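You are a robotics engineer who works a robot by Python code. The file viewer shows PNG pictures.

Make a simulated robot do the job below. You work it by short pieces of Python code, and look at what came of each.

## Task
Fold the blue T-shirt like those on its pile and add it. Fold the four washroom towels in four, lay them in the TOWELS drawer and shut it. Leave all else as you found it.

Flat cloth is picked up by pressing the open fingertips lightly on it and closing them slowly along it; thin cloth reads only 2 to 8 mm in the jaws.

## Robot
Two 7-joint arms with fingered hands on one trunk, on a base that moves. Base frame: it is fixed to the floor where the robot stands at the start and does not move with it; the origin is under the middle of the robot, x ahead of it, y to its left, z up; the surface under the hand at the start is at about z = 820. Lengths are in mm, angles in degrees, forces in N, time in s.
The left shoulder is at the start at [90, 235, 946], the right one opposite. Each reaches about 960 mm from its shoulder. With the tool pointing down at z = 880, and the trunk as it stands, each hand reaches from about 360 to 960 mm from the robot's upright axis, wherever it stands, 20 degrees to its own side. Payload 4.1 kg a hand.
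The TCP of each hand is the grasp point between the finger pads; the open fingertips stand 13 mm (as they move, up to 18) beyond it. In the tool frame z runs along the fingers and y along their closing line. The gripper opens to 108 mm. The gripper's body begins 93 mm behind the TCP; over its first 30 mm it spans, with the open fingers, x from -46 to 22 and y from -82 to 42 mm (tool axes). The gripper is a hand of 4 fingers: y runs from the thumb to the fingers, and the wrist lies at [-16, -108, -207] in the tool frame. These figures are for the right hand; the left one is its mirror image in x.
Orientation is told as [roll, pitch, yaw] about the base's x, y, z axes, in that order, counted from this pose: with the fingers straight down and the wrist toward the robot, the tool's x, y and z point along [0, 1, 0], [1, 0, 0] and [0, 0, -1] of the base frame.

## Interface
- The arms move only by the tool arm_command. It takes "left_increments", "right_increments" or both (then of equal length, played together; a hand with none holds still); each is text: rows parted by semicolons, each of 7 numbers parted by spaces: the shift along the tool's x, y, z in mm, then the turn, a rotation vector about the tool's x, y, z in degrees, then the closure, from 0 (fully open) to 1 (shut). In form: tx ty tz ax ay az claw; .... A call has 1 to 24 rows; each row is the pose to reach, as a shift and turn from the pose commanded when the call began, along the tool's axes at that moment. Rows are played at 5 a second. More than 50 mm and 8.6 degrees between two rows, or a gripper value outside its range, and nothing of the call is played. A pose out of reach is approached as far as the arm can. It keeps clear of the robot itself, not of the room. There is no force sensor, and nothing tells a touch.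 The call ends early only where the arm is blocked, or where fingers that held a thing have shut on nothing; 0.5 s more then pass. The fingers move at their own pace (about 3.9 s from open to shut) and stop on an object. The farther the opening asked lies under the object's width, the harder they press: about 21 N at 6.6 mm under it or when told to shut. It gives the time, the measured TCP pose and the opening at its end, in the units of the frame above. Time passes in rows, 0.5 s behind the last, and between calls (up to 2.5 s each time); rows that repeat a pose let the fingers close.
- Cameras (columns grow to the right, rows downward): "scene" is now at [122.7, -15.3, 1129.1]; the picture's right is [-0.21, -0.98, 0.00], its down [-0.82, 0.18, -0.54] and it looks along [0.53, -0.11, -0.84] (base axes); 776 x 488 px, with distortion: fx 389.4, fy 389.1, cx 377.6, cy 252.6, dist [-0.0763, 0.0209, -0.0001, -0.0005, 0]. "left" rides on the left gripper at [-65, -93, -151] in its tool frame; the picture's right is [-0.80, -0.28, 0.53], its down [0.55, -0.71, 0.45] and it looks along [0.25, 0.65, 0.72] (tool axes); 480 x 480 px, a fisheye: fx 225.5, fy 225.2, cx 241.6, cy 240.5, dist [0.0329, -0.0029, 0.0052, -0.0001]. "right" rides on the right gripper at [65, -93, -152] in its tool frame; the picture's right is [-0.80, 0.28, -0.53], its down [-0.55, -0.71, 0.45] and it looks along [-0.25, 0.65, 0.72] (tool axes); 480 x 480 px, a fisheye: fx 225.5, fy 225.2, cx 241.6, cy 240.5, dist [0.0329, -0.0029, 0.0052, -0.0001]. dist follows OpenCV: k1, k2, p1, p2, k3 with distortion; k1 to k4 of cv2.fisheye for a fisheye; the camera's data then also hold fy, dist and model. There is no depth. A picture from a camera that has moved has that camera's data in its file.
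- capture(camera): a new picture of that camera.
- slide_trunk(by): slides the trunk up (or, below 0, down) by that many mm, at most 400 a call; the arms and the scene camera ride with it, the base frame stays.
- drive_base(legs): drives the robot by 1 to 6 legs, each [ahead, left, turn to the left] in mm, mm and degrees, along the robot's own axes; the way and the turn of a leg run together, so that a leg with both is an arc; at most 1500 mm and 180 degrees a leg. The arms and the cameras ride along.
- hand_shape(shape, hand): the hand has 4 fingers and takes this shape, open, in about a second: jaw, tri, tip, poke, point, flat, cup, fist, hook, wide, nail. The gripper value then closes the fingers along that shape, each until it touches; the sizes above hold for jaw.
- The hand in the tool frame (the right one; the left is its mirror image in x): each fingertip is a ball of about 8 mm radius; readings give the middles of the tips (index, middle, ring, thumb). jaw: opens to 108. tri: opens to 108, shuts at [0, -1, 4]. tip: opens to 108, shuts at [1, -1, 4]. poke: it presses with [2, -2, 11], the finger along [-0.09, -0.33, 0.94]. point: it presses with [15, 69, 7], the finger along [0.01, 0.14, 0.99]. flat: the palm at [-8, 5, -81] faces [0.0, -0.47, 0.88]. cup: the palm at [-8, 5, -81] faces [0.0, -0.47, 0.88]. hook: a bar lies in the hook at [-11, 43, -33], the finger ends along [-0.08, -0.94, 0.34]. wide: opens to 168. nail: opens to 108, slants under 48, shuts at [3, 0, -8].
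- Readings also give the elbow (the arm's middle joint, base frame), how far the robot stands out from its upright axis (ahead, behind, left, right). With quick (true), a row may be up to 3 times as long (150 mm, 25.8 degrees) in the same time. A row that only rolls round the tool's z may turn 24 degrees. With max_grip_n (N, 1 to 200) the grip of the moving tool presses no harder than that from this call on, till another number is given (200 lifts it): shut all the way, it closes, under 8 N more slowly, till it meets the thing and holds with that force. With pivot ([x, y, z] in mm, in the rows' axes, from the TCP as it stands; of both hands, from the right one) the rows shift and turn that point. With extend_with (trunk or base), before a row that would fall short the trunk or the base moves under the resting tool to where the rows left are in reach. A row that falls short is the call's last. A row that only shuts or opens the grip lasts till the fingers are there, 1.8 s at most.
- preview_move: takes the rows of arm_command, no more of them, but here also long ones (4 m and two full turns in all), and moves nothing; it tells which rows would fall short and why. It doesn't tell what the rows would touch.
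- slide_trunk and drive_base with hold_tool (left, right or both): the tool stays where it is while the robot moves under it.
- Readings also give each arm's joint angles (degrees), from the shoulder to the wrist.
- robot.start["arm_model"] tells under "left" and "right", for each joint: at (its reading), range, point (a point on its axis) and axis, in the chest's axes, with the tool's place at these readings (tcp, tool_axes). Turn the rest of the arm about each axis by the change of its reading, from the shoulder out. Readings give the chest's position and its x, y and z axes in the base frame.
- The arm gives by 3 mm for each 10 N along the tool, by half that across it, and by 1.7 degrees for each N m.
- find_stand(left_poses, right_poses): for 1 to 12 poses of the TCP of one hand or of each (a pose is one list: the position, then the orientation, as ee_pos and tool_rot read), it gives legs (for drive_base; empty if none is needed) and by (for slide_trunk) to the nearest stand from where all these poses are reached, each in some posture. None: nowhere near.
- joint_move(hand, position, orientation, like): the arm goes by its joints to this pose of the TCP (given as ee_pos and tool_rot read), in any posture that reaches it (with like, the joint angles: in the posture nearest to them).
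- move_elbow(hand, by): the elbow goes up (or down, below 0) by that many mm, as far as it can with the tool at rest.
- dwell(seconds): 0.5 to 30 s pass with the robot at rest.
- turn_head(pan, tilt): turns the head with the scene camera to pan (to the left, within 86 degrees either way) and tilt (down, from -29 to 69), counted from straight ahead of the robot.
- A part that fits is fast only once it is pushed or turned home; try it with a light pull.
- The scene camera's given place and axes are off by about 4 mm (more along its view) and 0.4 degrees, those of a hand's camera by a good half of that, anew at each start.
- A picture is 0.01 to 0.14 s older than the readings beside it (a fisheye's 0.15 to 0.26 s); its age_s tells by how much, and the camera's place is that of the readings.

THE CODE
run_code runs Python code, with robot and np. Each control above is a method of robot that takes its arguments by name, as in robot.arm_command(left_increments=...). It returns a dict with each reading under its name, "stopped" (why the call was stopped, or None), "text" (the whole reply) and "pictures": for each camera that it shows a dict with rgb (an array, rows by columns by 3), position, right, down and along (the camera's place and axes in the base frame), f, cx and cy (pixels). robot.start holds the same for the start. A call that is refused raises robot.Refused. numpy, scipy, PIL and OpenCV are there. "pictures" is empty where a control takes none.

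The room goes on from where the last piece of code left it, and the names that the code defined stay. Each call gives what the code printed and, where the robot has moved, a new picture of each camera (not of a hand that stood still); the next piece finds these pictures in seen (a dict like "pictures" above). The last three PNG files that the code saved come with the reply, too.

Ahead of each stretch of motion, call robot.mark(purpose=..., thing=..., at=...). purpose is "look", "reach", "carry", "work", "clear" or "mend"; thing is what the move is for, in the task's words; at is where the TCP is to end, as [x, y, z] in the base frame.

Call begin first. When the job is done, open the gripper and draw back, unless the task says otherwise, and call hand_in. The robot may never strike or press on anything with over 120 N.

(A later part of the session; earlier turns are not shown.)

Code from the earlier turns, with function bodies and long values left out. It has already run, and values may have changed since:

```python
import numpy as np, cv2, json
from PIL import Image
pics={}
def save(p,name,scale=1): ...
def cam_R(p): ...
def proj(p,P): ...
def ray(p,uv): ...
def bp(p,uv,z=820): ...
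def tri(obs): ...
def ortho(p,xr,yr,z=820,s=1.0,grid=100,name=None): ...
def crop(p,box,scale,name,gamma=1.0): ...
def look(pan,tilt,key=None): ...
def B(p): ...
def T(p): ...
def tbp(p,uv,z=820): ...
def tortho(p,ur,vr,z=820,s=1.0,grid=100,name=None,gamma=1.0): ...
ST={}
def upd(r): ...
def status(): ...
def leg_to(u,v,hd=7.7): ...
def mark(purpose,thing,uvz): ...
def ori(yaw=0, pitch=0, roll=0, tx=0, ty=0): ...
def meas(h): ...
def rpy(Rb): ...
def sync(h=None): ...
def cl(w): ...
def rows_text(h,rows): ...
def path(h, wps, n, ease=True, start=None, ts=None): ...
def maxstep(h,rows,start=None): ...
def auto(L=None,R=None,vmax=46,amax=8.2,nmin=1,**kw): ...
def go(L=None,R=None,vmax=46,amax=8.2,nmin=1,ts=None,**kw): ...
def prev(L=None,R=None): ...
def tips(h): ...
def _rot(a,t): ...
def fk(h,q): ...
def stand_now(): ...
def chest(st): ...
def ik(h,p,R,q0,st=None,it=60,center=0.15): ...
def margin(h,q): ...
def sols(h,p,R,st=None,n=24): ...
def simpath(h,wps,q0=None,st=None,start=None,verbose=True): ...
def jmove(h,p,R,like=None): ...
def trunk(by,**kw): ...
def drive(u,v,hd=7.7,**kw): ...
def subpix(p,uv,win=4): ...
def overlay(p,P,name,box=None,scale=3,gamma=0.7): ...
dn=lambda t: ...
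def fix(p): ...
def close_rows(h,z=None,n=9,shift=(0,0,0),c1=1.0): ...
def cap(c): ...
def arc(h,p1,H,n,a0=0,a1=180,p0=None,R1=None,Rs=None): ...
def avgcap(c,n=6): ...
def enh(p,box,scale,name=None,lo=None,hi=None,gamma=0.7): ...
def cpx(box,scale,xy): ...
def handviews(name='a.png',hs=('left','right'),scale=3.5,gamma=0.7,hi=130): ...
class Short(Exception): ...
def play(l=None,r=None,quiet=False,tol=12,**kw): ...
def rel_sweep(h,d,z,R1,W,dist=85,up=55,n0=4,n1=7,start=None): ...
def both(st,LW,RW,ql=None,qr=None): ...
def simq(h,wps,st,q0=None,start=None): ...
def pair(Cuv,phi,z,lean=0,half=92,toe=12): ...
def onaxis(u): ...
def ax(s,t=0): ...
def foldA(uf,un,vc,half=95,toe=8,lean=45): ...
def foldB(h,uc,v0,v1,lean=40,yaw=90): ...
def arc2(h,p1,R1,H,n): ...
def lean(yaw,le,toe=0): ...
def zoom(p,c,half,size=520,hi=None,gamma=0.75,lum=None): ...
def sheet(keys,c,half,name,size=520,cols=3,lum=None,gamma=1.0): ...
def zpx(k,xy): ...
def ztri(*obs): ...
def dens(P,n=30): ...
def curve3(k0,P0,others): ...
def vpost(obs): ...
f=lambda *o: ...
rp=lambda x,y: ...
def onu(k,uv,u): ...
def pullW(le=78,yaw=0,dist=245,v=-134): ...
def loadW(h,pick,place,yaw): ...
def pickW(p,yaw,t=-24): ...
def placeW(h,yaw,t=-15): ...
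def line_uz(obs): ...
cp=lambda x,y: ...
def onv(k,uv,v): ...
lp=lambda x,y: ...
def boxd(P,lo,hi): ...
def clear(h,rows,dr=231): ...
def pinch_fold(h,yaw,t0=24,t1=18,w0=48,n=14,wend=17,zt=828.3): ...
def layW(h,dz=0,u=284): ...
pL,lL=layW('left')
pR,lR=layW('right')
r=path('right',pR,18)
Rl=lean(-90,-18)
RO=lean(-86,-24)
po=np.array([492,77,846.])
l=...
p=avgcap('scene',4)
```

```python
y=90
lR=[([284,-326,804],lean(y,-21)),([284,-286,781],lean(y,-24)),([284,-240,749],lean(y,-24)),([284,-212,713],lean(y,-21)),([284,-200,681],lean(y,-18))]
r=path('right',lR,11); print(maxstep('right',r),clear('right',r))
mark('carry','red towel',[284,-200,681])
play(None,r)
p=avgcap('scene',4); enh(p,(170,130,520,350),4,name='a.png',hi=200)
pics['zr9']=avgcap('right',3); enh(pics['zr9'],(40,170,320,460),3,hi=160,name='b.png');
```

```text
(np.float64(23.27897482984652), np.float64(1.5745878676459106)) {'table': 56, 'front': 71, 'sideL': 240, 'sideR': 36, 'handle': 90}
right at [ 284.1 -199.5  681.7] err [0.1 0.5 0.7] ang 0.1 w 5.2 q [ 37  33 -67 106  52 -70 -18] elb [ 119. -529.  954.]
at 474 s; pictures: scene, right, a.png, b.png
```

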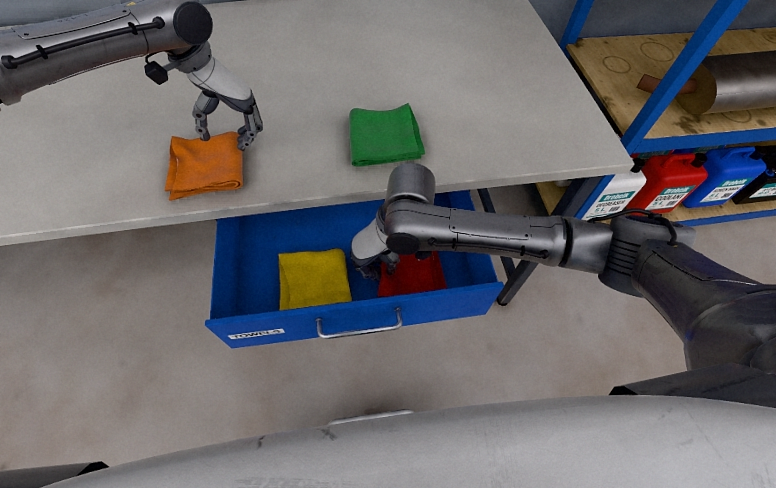

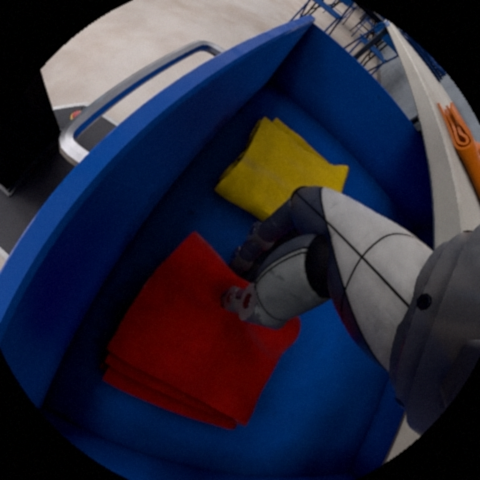

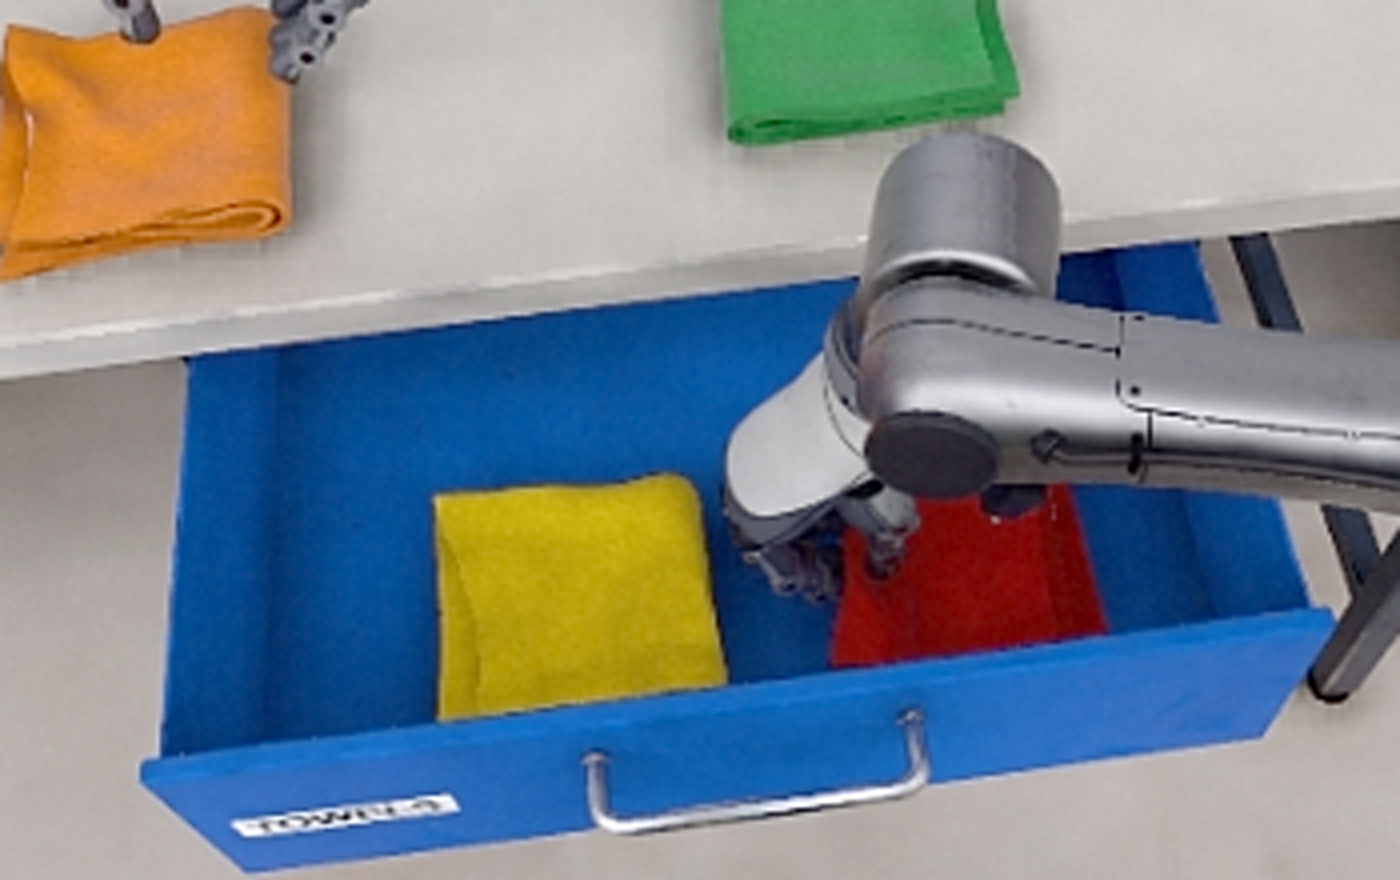

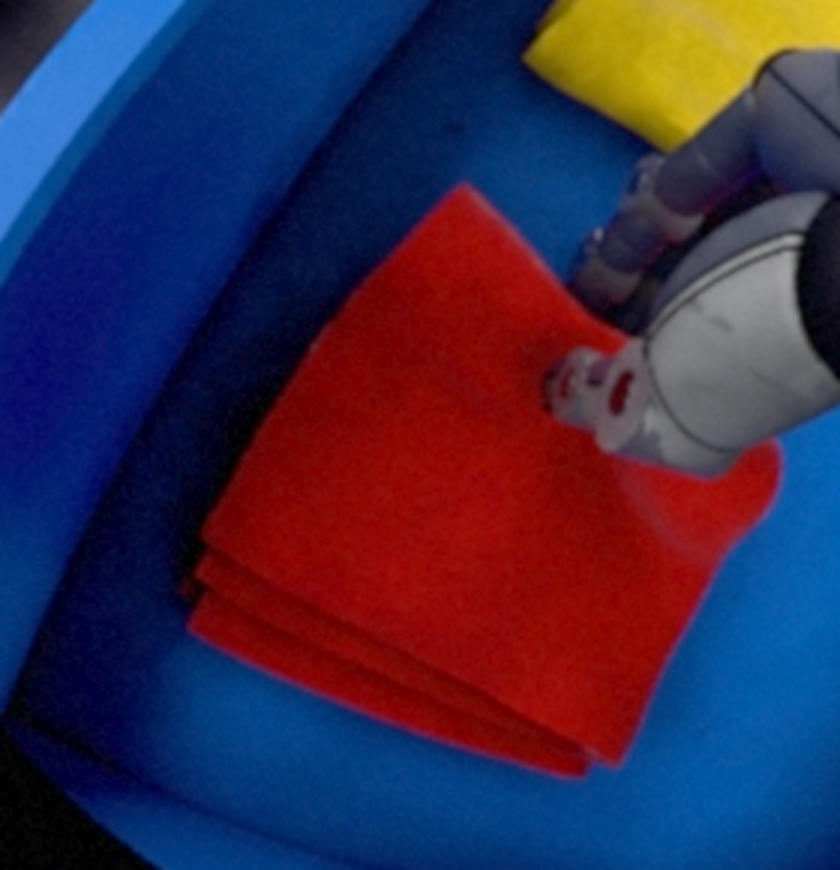

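```python
Rr=lean(90,-18)
r=[([284,-199,680],Rr,0.9),([284,-198,679],Rr,0.8),([284,-197,679],Rr,cl(34)),([284,-196,680],Rr,cl(38)),([284,-195,681],Rr,cl(40)),([284,-192,684],Rr,cl(42)),([284,-188,692],Rr,cl(44))]
r=[(np.array(p,float),R,c) for p,R,c in r]
RG=lean(87,-24); pg=np.array([520,-180,846.])
r+=path('right',[([284,-188,740],Rr,cl(46)),([295,-190,860],Rr,cl(48)),([415,-185,912],RG,cl(48)),(pg+[0,2,45],RG,cl(48))],13,start=r[-1])
s=simq('right',[w[:2] for w in r[6::2]],stand_now()); print(maxstep('right',r),clear('right',r),s); assert s[0]<3
mark('clear','red towel',pg+[0,2,45])
play(None,r)
p=avgcap('scene',5); pics['z10']=p; tortho(p,(150,520),(-420,150),z=672,s=2,grid=50,name='a.png',gamma=0.7)
tortho(p,(380,680),(-360,260),z=835,s=2,grid=50,name='b.png',gamma=0.8)
pics['zr10']=avgcap('right',3); pics['zl10']=avgcap('left',3)
print('orange roll',tbp(pics['zl10'],(308,235),835),tbp(pics['zl10'],(258,267),835))
```

```text
(np.float64(42.48191330033503), np.float64(1.8284190012833677)) {'table': 48, 'front': 69, 'sideL': 228, 'sideR': 130, 'handle': 90} (0, 23)
right at [ 519.8 -177.4  892.5] err [-0.2  0.6  1.5] ang 0.1 w 46.4 q [ 70  22 -56  68  75 -85 -33] elb [ 258. -405. 1113.]
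orange roll [[427.  54. 835.]] [[491.  58. 835.]]
at 478 s; pictures: scene, right, a.png, b.png
```

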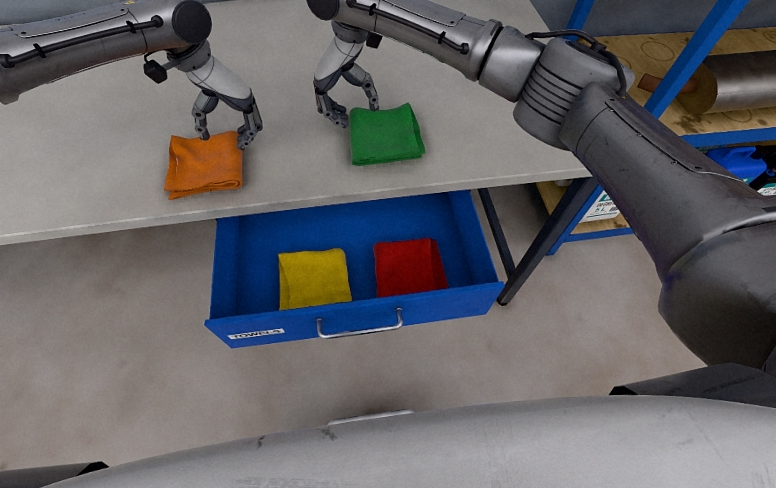

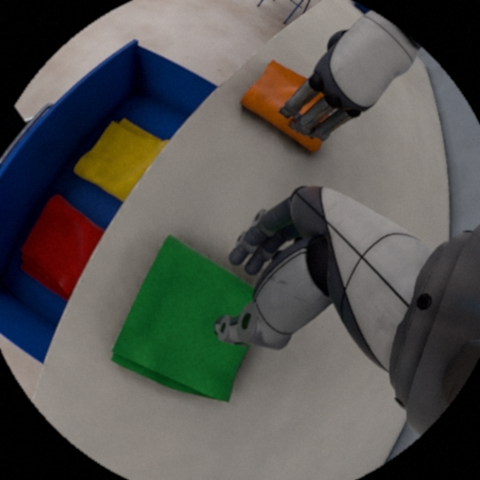

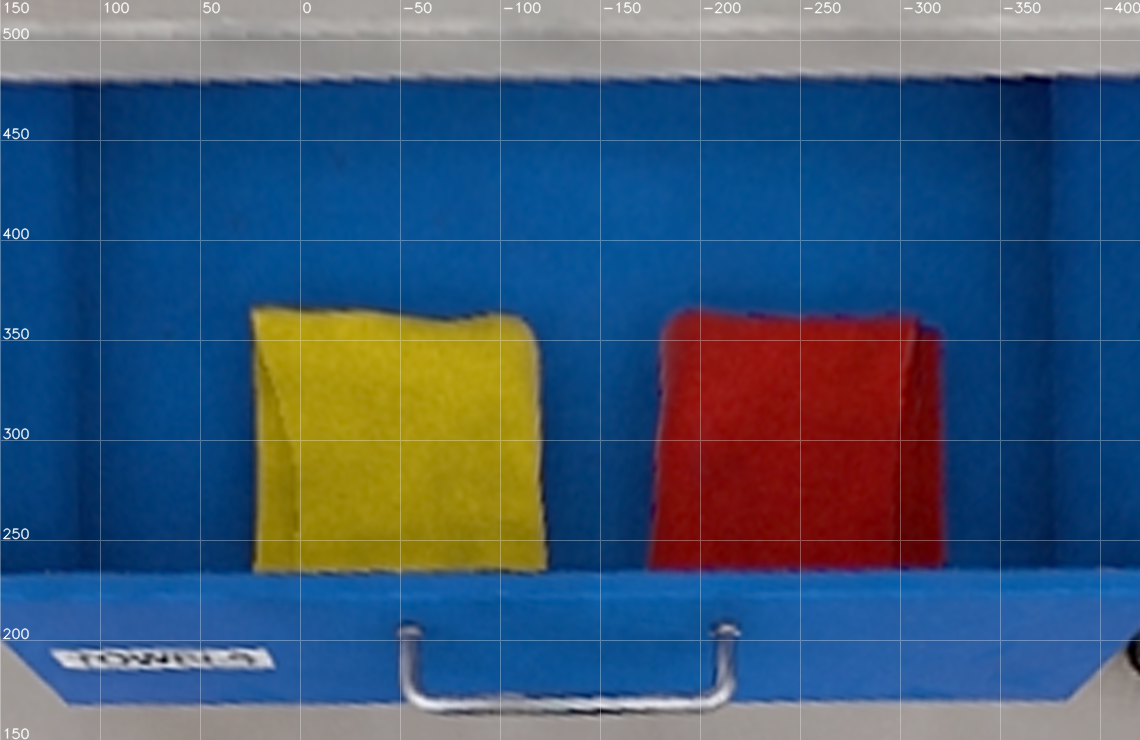

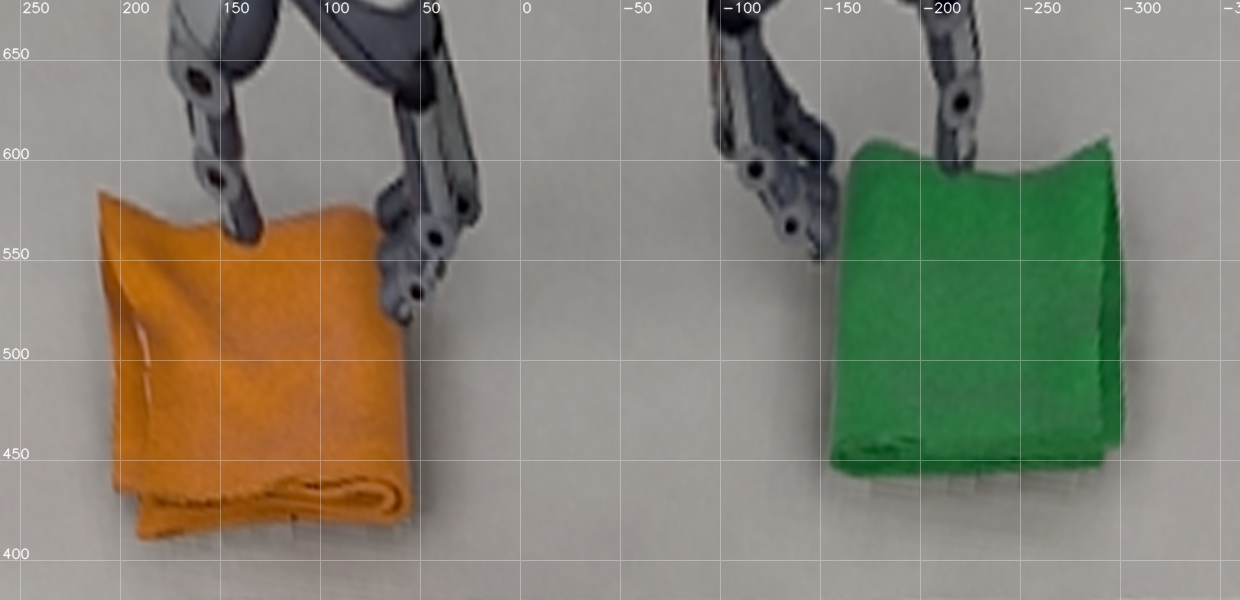

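```python
po=np.array([491,77,846.]); pg=np.array([520,-178,845.])
mark('reach','orange and green towels',pg)
go([(po,RO,cl(48))],[(pg,RG,cl(48))],nmin=4)
tl,tr=tips('left'),tips('right'); print(tl,tr)
assert tl[0][2]<832 and tr[0][2]<832
l=pinch_fold('left',-86); r=pinch_fold('right',87)
mark('work','orange and green towels',r[-1][0])
play(l,r)
print(ST['left_fingertips'],ST['right_fingertips'])
a=enh(avgcap('left',3),(160,170,420,440),2.6,hi=200); b=enh(avgcap('right',3),(60,170,320,440),2.6,hi=200)
Image.fromarray(np.hstack([a,b])).save('a.png')
p=avgcap('scene',4); enh(p,(130,70,470,220),4,name='b.png',hi=200);
```

```text
left at [490.2  78.1 846.2] err [-0.8  1.1  0.2] ang 0.2 w 46.0 q [ 72  46 -78  83  92 -67 -37] elb [ 225.  282. 1166.]
right at [ 519.6 -177.2  845.7] err [-0.4  0.8  0.7] ang 0.2 w 46.4 q [ 67  20 -57  64  73 -81 -35] elb [ 251. -397. 1090.]
[[483.4  52.  829.9]
 [502.5  51.3 829.7]
 [520.   50.  833. ]
 [491.3 108.6 855.8]] [[ 511.9 -150.3  829.7]
 [ 531.6 -150.4  829.3]
 [ 548.9 -149.7  832.7]
 [ 520.6 -207.9  856. ]]
left at [489.2  94.1 839.3] err [-0.6  0.6  2.1] ang 0.2 w 12.4 q [ 68  48 -74  82  96 -64 -43] elb [ 212.  303. 1156.]
right at [ 518.8 -193.2  840.6] err [-0.3  1.4  3.4] ang 0.2 w 14.0 q [ 64  23 -54  68  75 -79 -38] elb [ 243. -426. 1078.]
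[[-8.8, 15.1, 4.0], [9.0, 14.9, 4.7], [26.9, 10.4, 0.3], [-1.8, -5.8, 1.0]] [[8.7, 16.1, 5.0], [-8.3, 16.2, 4.4], [-27.4, 12.6, 1.1], [1.5, -7.6, 0.6]]
at 483 s; pictures: scene, right, left, a.png, b.png
```

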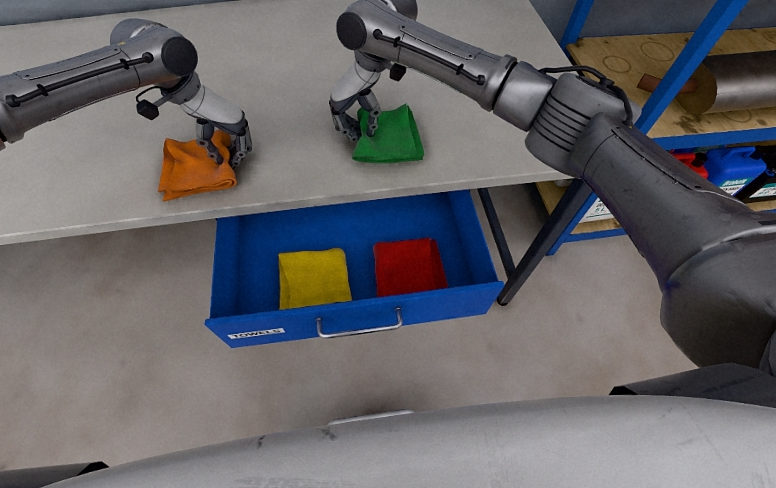

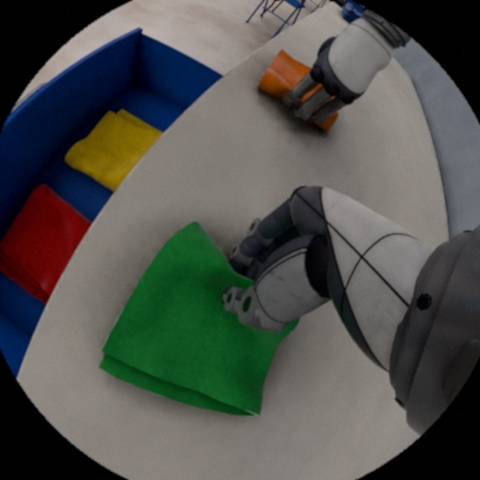

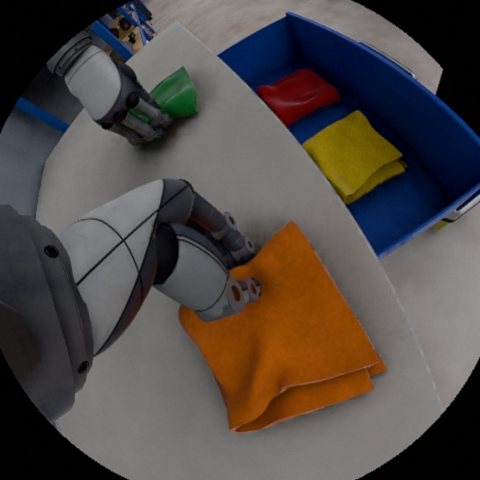

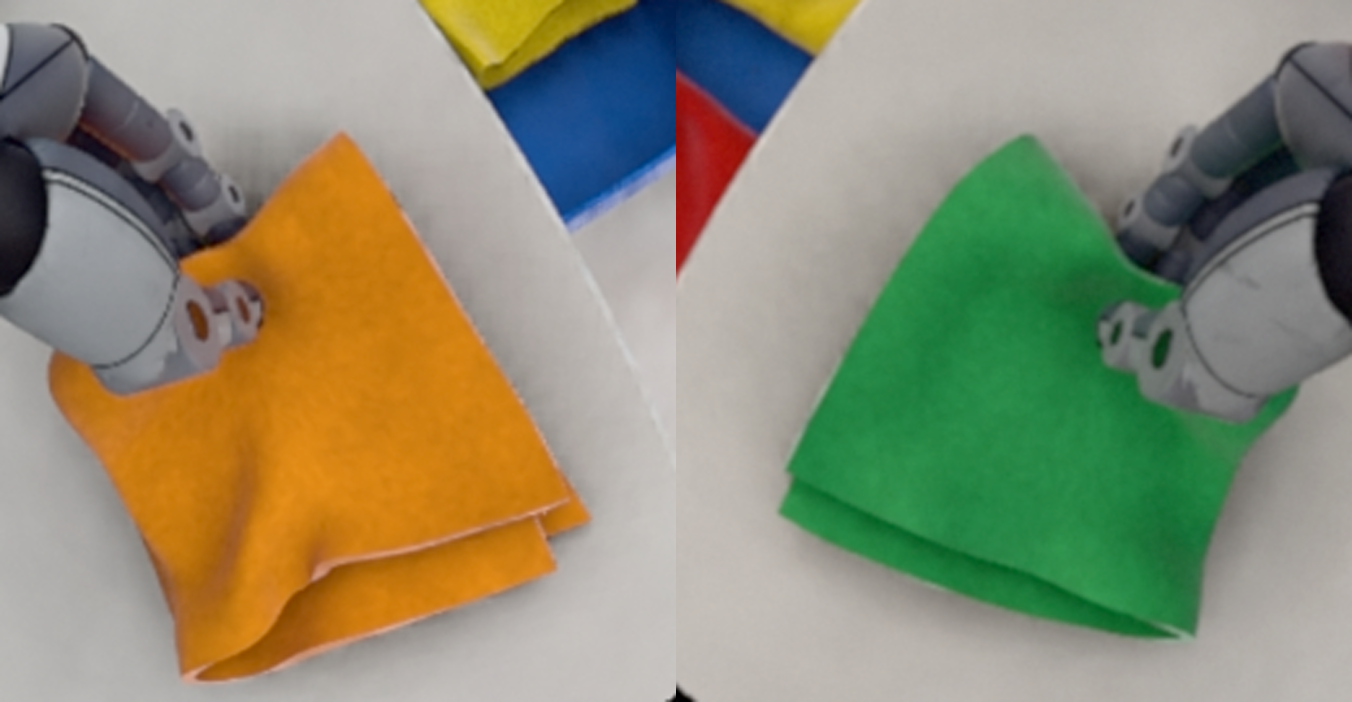

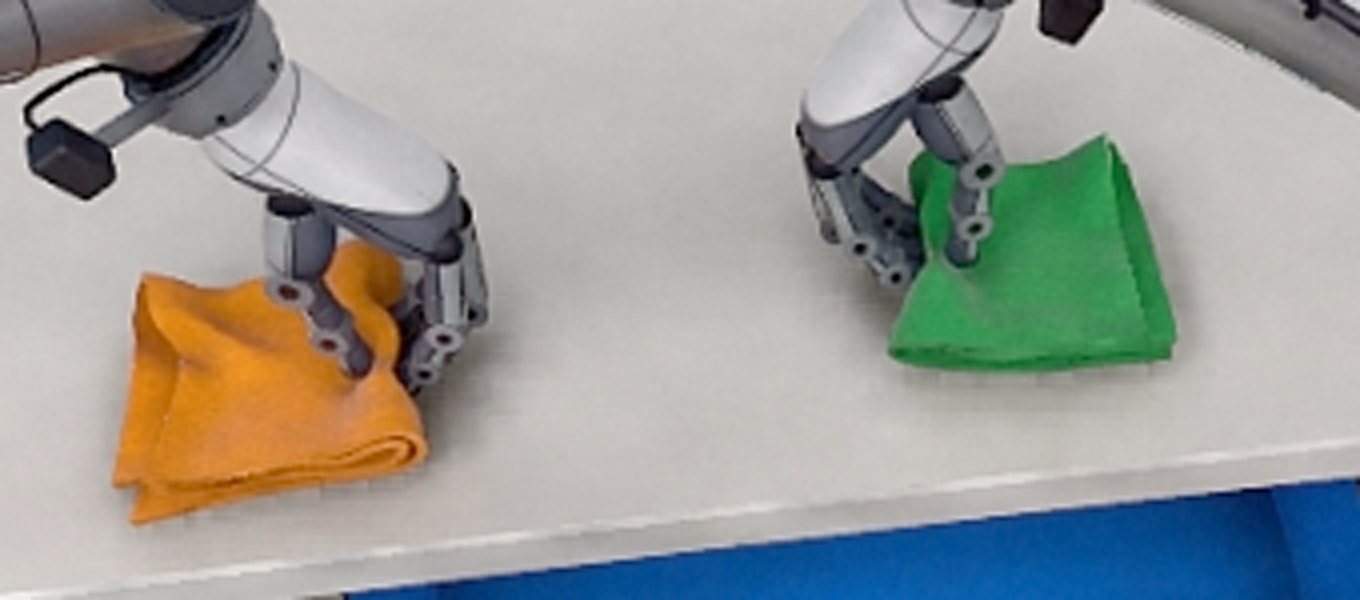

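```python
RL=lean(-90,-18); RR=lean(90,-18)
L=[([486,92,900],lean(-86,-18)),([440,62,982],lean(-88,-18)),([320,22,990],RL),([284,16,960],RL)]
R=[([514,-198,900],lean(87,-18)),([458,-235,982],lean(88,-18)),([324,-284,990],RR),([284,-290,960],RR)]
s=simq('left',L,stand_now()),simq('right',R,stand_now()); print(s); assert max(s[0][0],s[1][0])<3
mark('carry','orange and green towels',[284,-290,960])
go(L,R,vmax=30)
print(ST['left_fingertips'],ST['right_fingertips'])
pics['zl11'],pics['zr11'],pics['z11']=avgcap('left',3),avgcap('right',3),avgcap('scene',4)
sheet(['z11','zl11','zr11'],(290,-134,890),290,'a.png',size=800,cols=2,gamma=0.8)
```

```text
((0, 11), (0, 12))
left at [283.   16.3 960. ] err [-1.   0.3  0. ] ang 0.2 w 10.4 q [ 74  64 -74 133  89 -65  -7] elb [ 164.  371. 1233.]
right at [ 282.9 -289.5  960.7] err [-1.1  0.5  0.7] ang 0.4 w 10.4 q [ 50  53 -43 133  84 -90  -8] elb [ 150. -625. 1096.]
[[-8.2, 12.6, 4.2], [10.1, 14.6, 5.1], [27.1, 8.9, 0.5], [-1.8, -5.8, 1.0]] [[7.5, 15.5, 5.0], [-10.1, 15.6, 4.2], [-26.6, 9.7, 0.3], [1.5, -7.6, 0.6]]
at 489 s; pictures: scene, right, left, a.png
```

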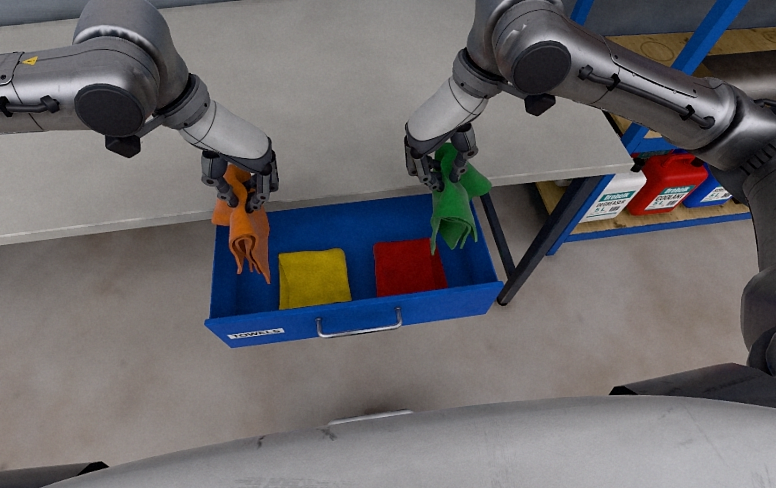

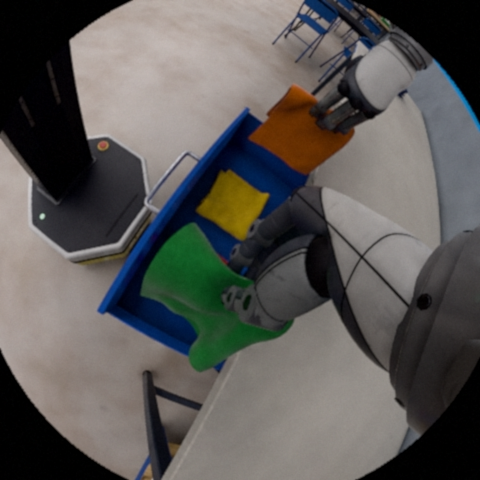

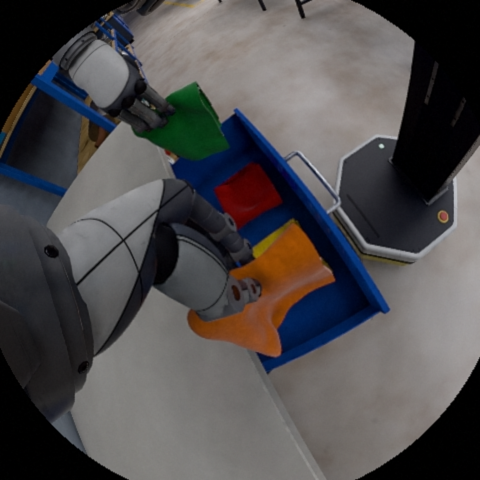

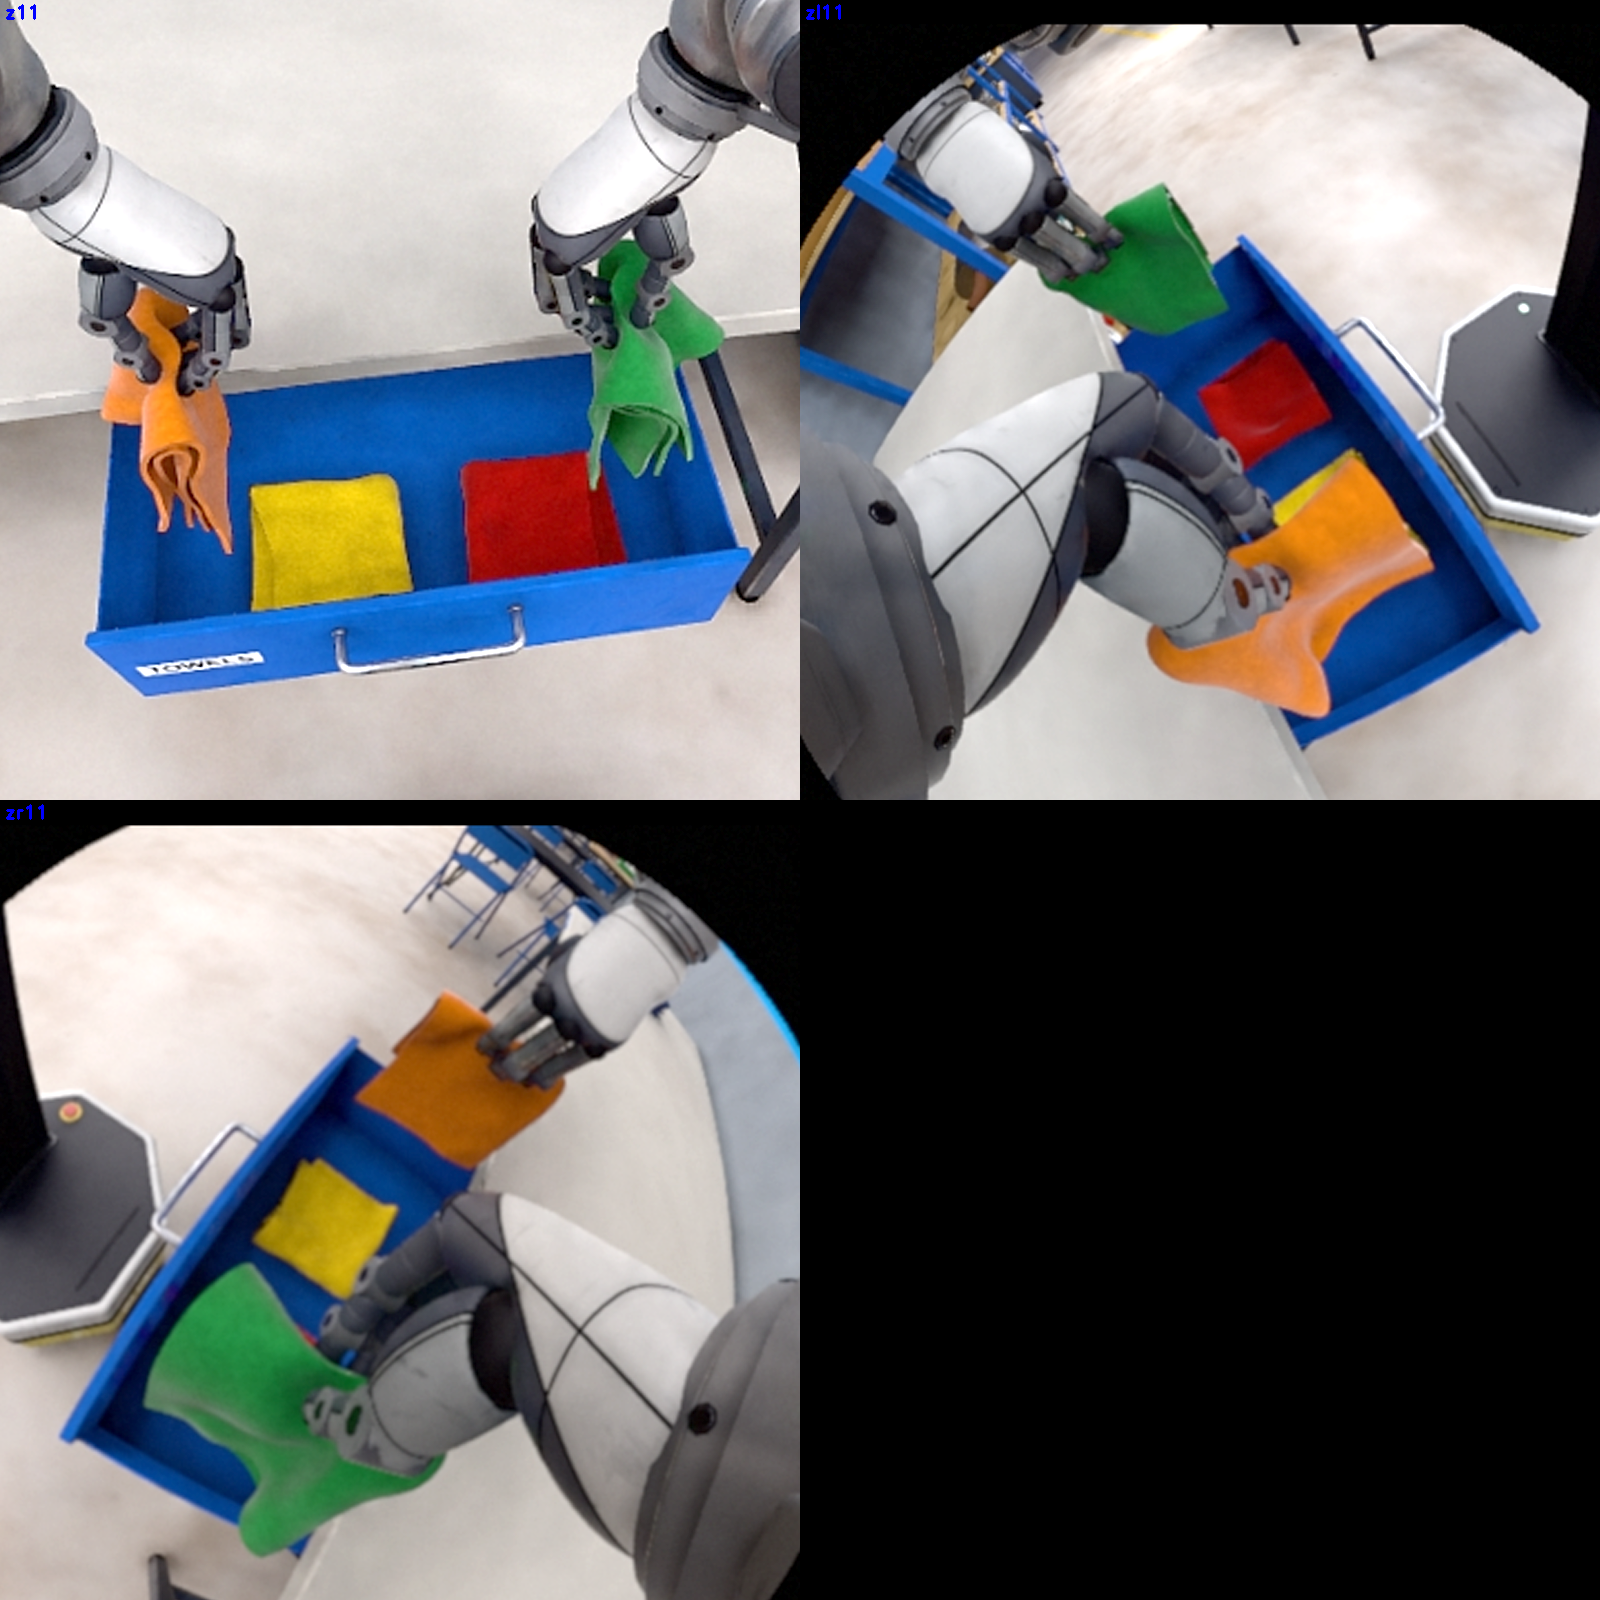

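```python
print('O near inner',ztri(('z11',(229,552)),('zr11',(356,1100))),'near outer',ztri(('z11',(163,530)),('zl11',(1433,570))))
print('O far inner',ztri(('z11',(229,428)),('zr11',(470,1166))),'far outer',ztri(('z11',(103,417)),('zl11',(1320,714))))
print('G near inner',ztri(('z11',(594,489)),('zl11',(1227,308))),'near outer',ztri(('z11',(689,459)),('zr11',(147,1406))))
print('G far inner',ztri(('z11',(594,392)),('zl11',(1160,333))),'far outer',ztri(('z11',(722,338)),('zr11',(255,1552))))
print('yellow top corner',ztri(('z11',(251,486)),('zr11',(396,1205))),'red far roll',ztri(('z11',(465,462)),('zl11',(1238,472))))
```

```text
O near inner (array([226.,   8., 805.]), array([2.2, 2.2])) near outer (array([222.,  44., 861.]), array([2., 2.]))
O far inner (array([350.,  12., 818.]), array([13.3, 13.3])) far outer (array([324.,  90., 866.]), array([0.8, 0.8]))
G near inner (array([ 243., -276.,  807.]), array([0.8, 0.8])) near outer (array([ 222., -336.,  873.]), array([2.1, 2.1]))
G far inner (array([ 314., -287.,  832.]), array([3.9, 3.9])) far outer (array([ 309., -379.,  896.]), array([1.2, 1.2]))
yellow top corner (array([349.,  16., 694.]), array([2.8, 2.8])) red far roll (array([ 357., -184.,  675.]), array([5.1, 5.1]))
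at 489 s; pictures: none, as the robot has not moved
```

```python
y=-90
pL=[([284,24,885],lean(y,-18)),([284,35,836],lean(y,-21))]
lL=[([284,-6,809],lean(y,-24)),([284,-54,775],lean(y,-24)),([284,-83,738],lean(y,-21)),([284,-95,706],lean(y,-17))]
l=path('left',pL,6); l+=path('left',lL,10,start=l[-1]); r=path('right',[([284,-298,872],lean(90,-19))],16)
print(maxstep('left',l),clear('left',l))
mark('carry','orange towel',[284,-95,706])
play(l,r)
p=avgcap('scene',4); enh(p,(170,130,520,350),4,name='a.png',hi=200)
enh(avgcap('left',3),(160,170,440,460),3,hi=180,name='b.png');
```

```text
(np.float64(28.529528260979227), np.float64(2.1078571952040486)) {'table': 56, 'front': 78, 'sideL': 77, 'sideR': 212, 'handle': 90}
left at [283.5 -94.9 705.8] err [-0.5  0.1 -0.2] ang 0.2 w 8.8 q [ 56  36 -88 109  57 -54  -2] elb [ 194.  258. 1044.]
right at [ 283.5 -298.6  872. ] err [-0.5 -0.6  0. ] ang 0.4 w 10.4 q [ 42  52 -49 129  72 -84 -14] elb [ 122. -626. 1051.]
at 494 s; pictures: scene, right, left, a.png, b.png
```

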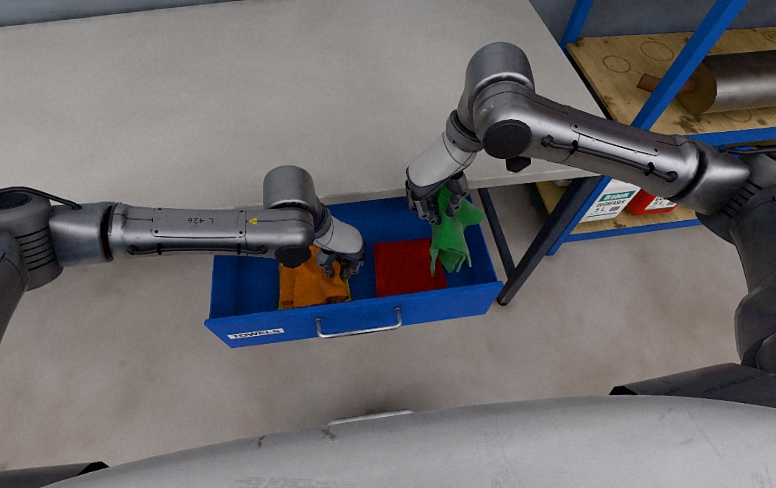

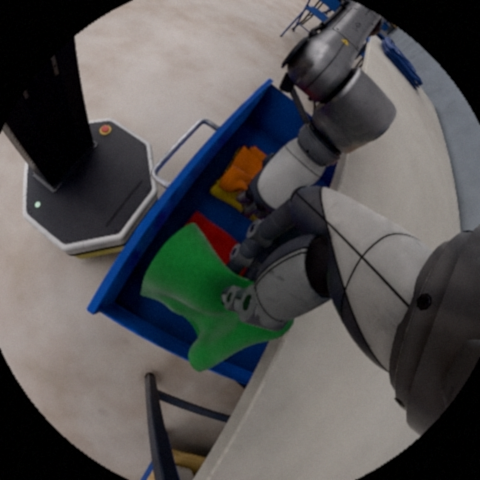

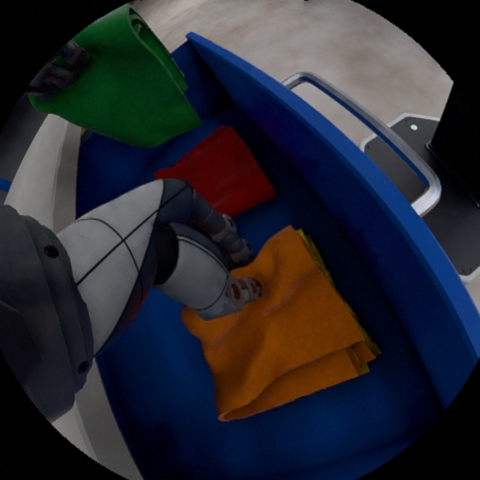

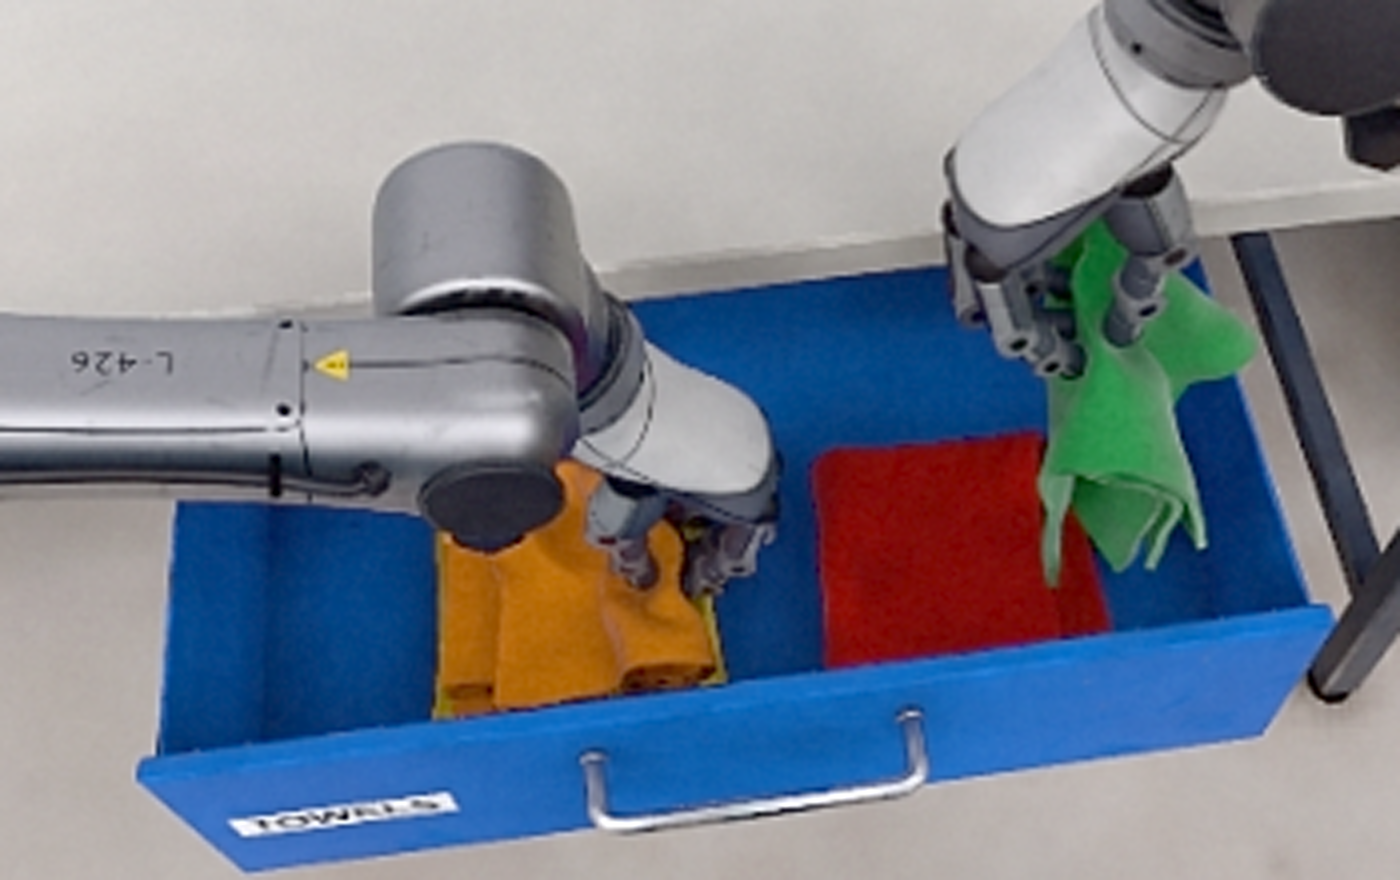

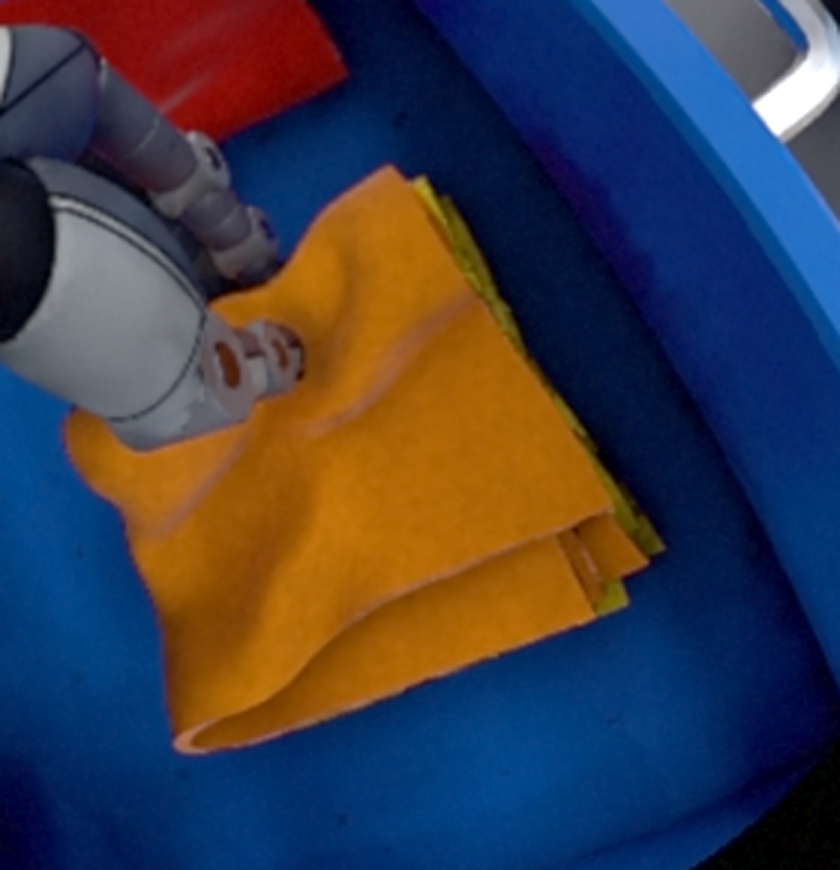

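```python
Rl=lean(-90,-17)
l=[([284,-98,706],Rl,0.9),([284,-101,706],Rl,0.8),([284,-103,706],Rl,cl(34)),([284,-104,707],Rl,cl(38)),([284,-105,708],Rl,cl(40)),([284,-108,711],Rl,cl(42)),([284,-112,719],Rl,cl(44))]
l=[(np.array(p,float),R,c) for p,R,c in l]
l+=path('left',[([284,-108,765],Rl,cl(50)),([280,-30,865],lean(-85,-12),cl(75)),([265,150,900],lean(-62,0),0.0)],13,start=l[-1])
s=simq('left',[w[:2] for w in l[6::2]],stand_now()); print(maxstep('left',l),clear('left',l),s); assert s[0]<3
mark('clear','orange towel',[265,150,900])
play(l,None)
p=avgcap('scene',5); pics['z12']=p; enh(p,(170,130,520,350),4,name='a.png',hi=200)
pics['zr12']=avgcap('right',3); pics['zl12']=avgcap('left',3)
sheet(['zl12','zr12'],(284,-50,690),130,'b.png',size=700,cols=2,gamma=0.7)
```

```text
(np.float64(34.79786310082333), np.float64(4.409780501645023)) {'table': 56, 'front': 78, 'sideL': 109, 'sideR': 195, 'handle': 90} (0, 7)
left at [264.6 151.2 899.9] err [-0.4  1.2 -0.1] ang 0.3 w 97.2 q [ 46  91 -70 137  76 -31  -2] elb [  -8.  473. 1237.]
at 499 s; pictures: scene, left, a.png, b.png
```

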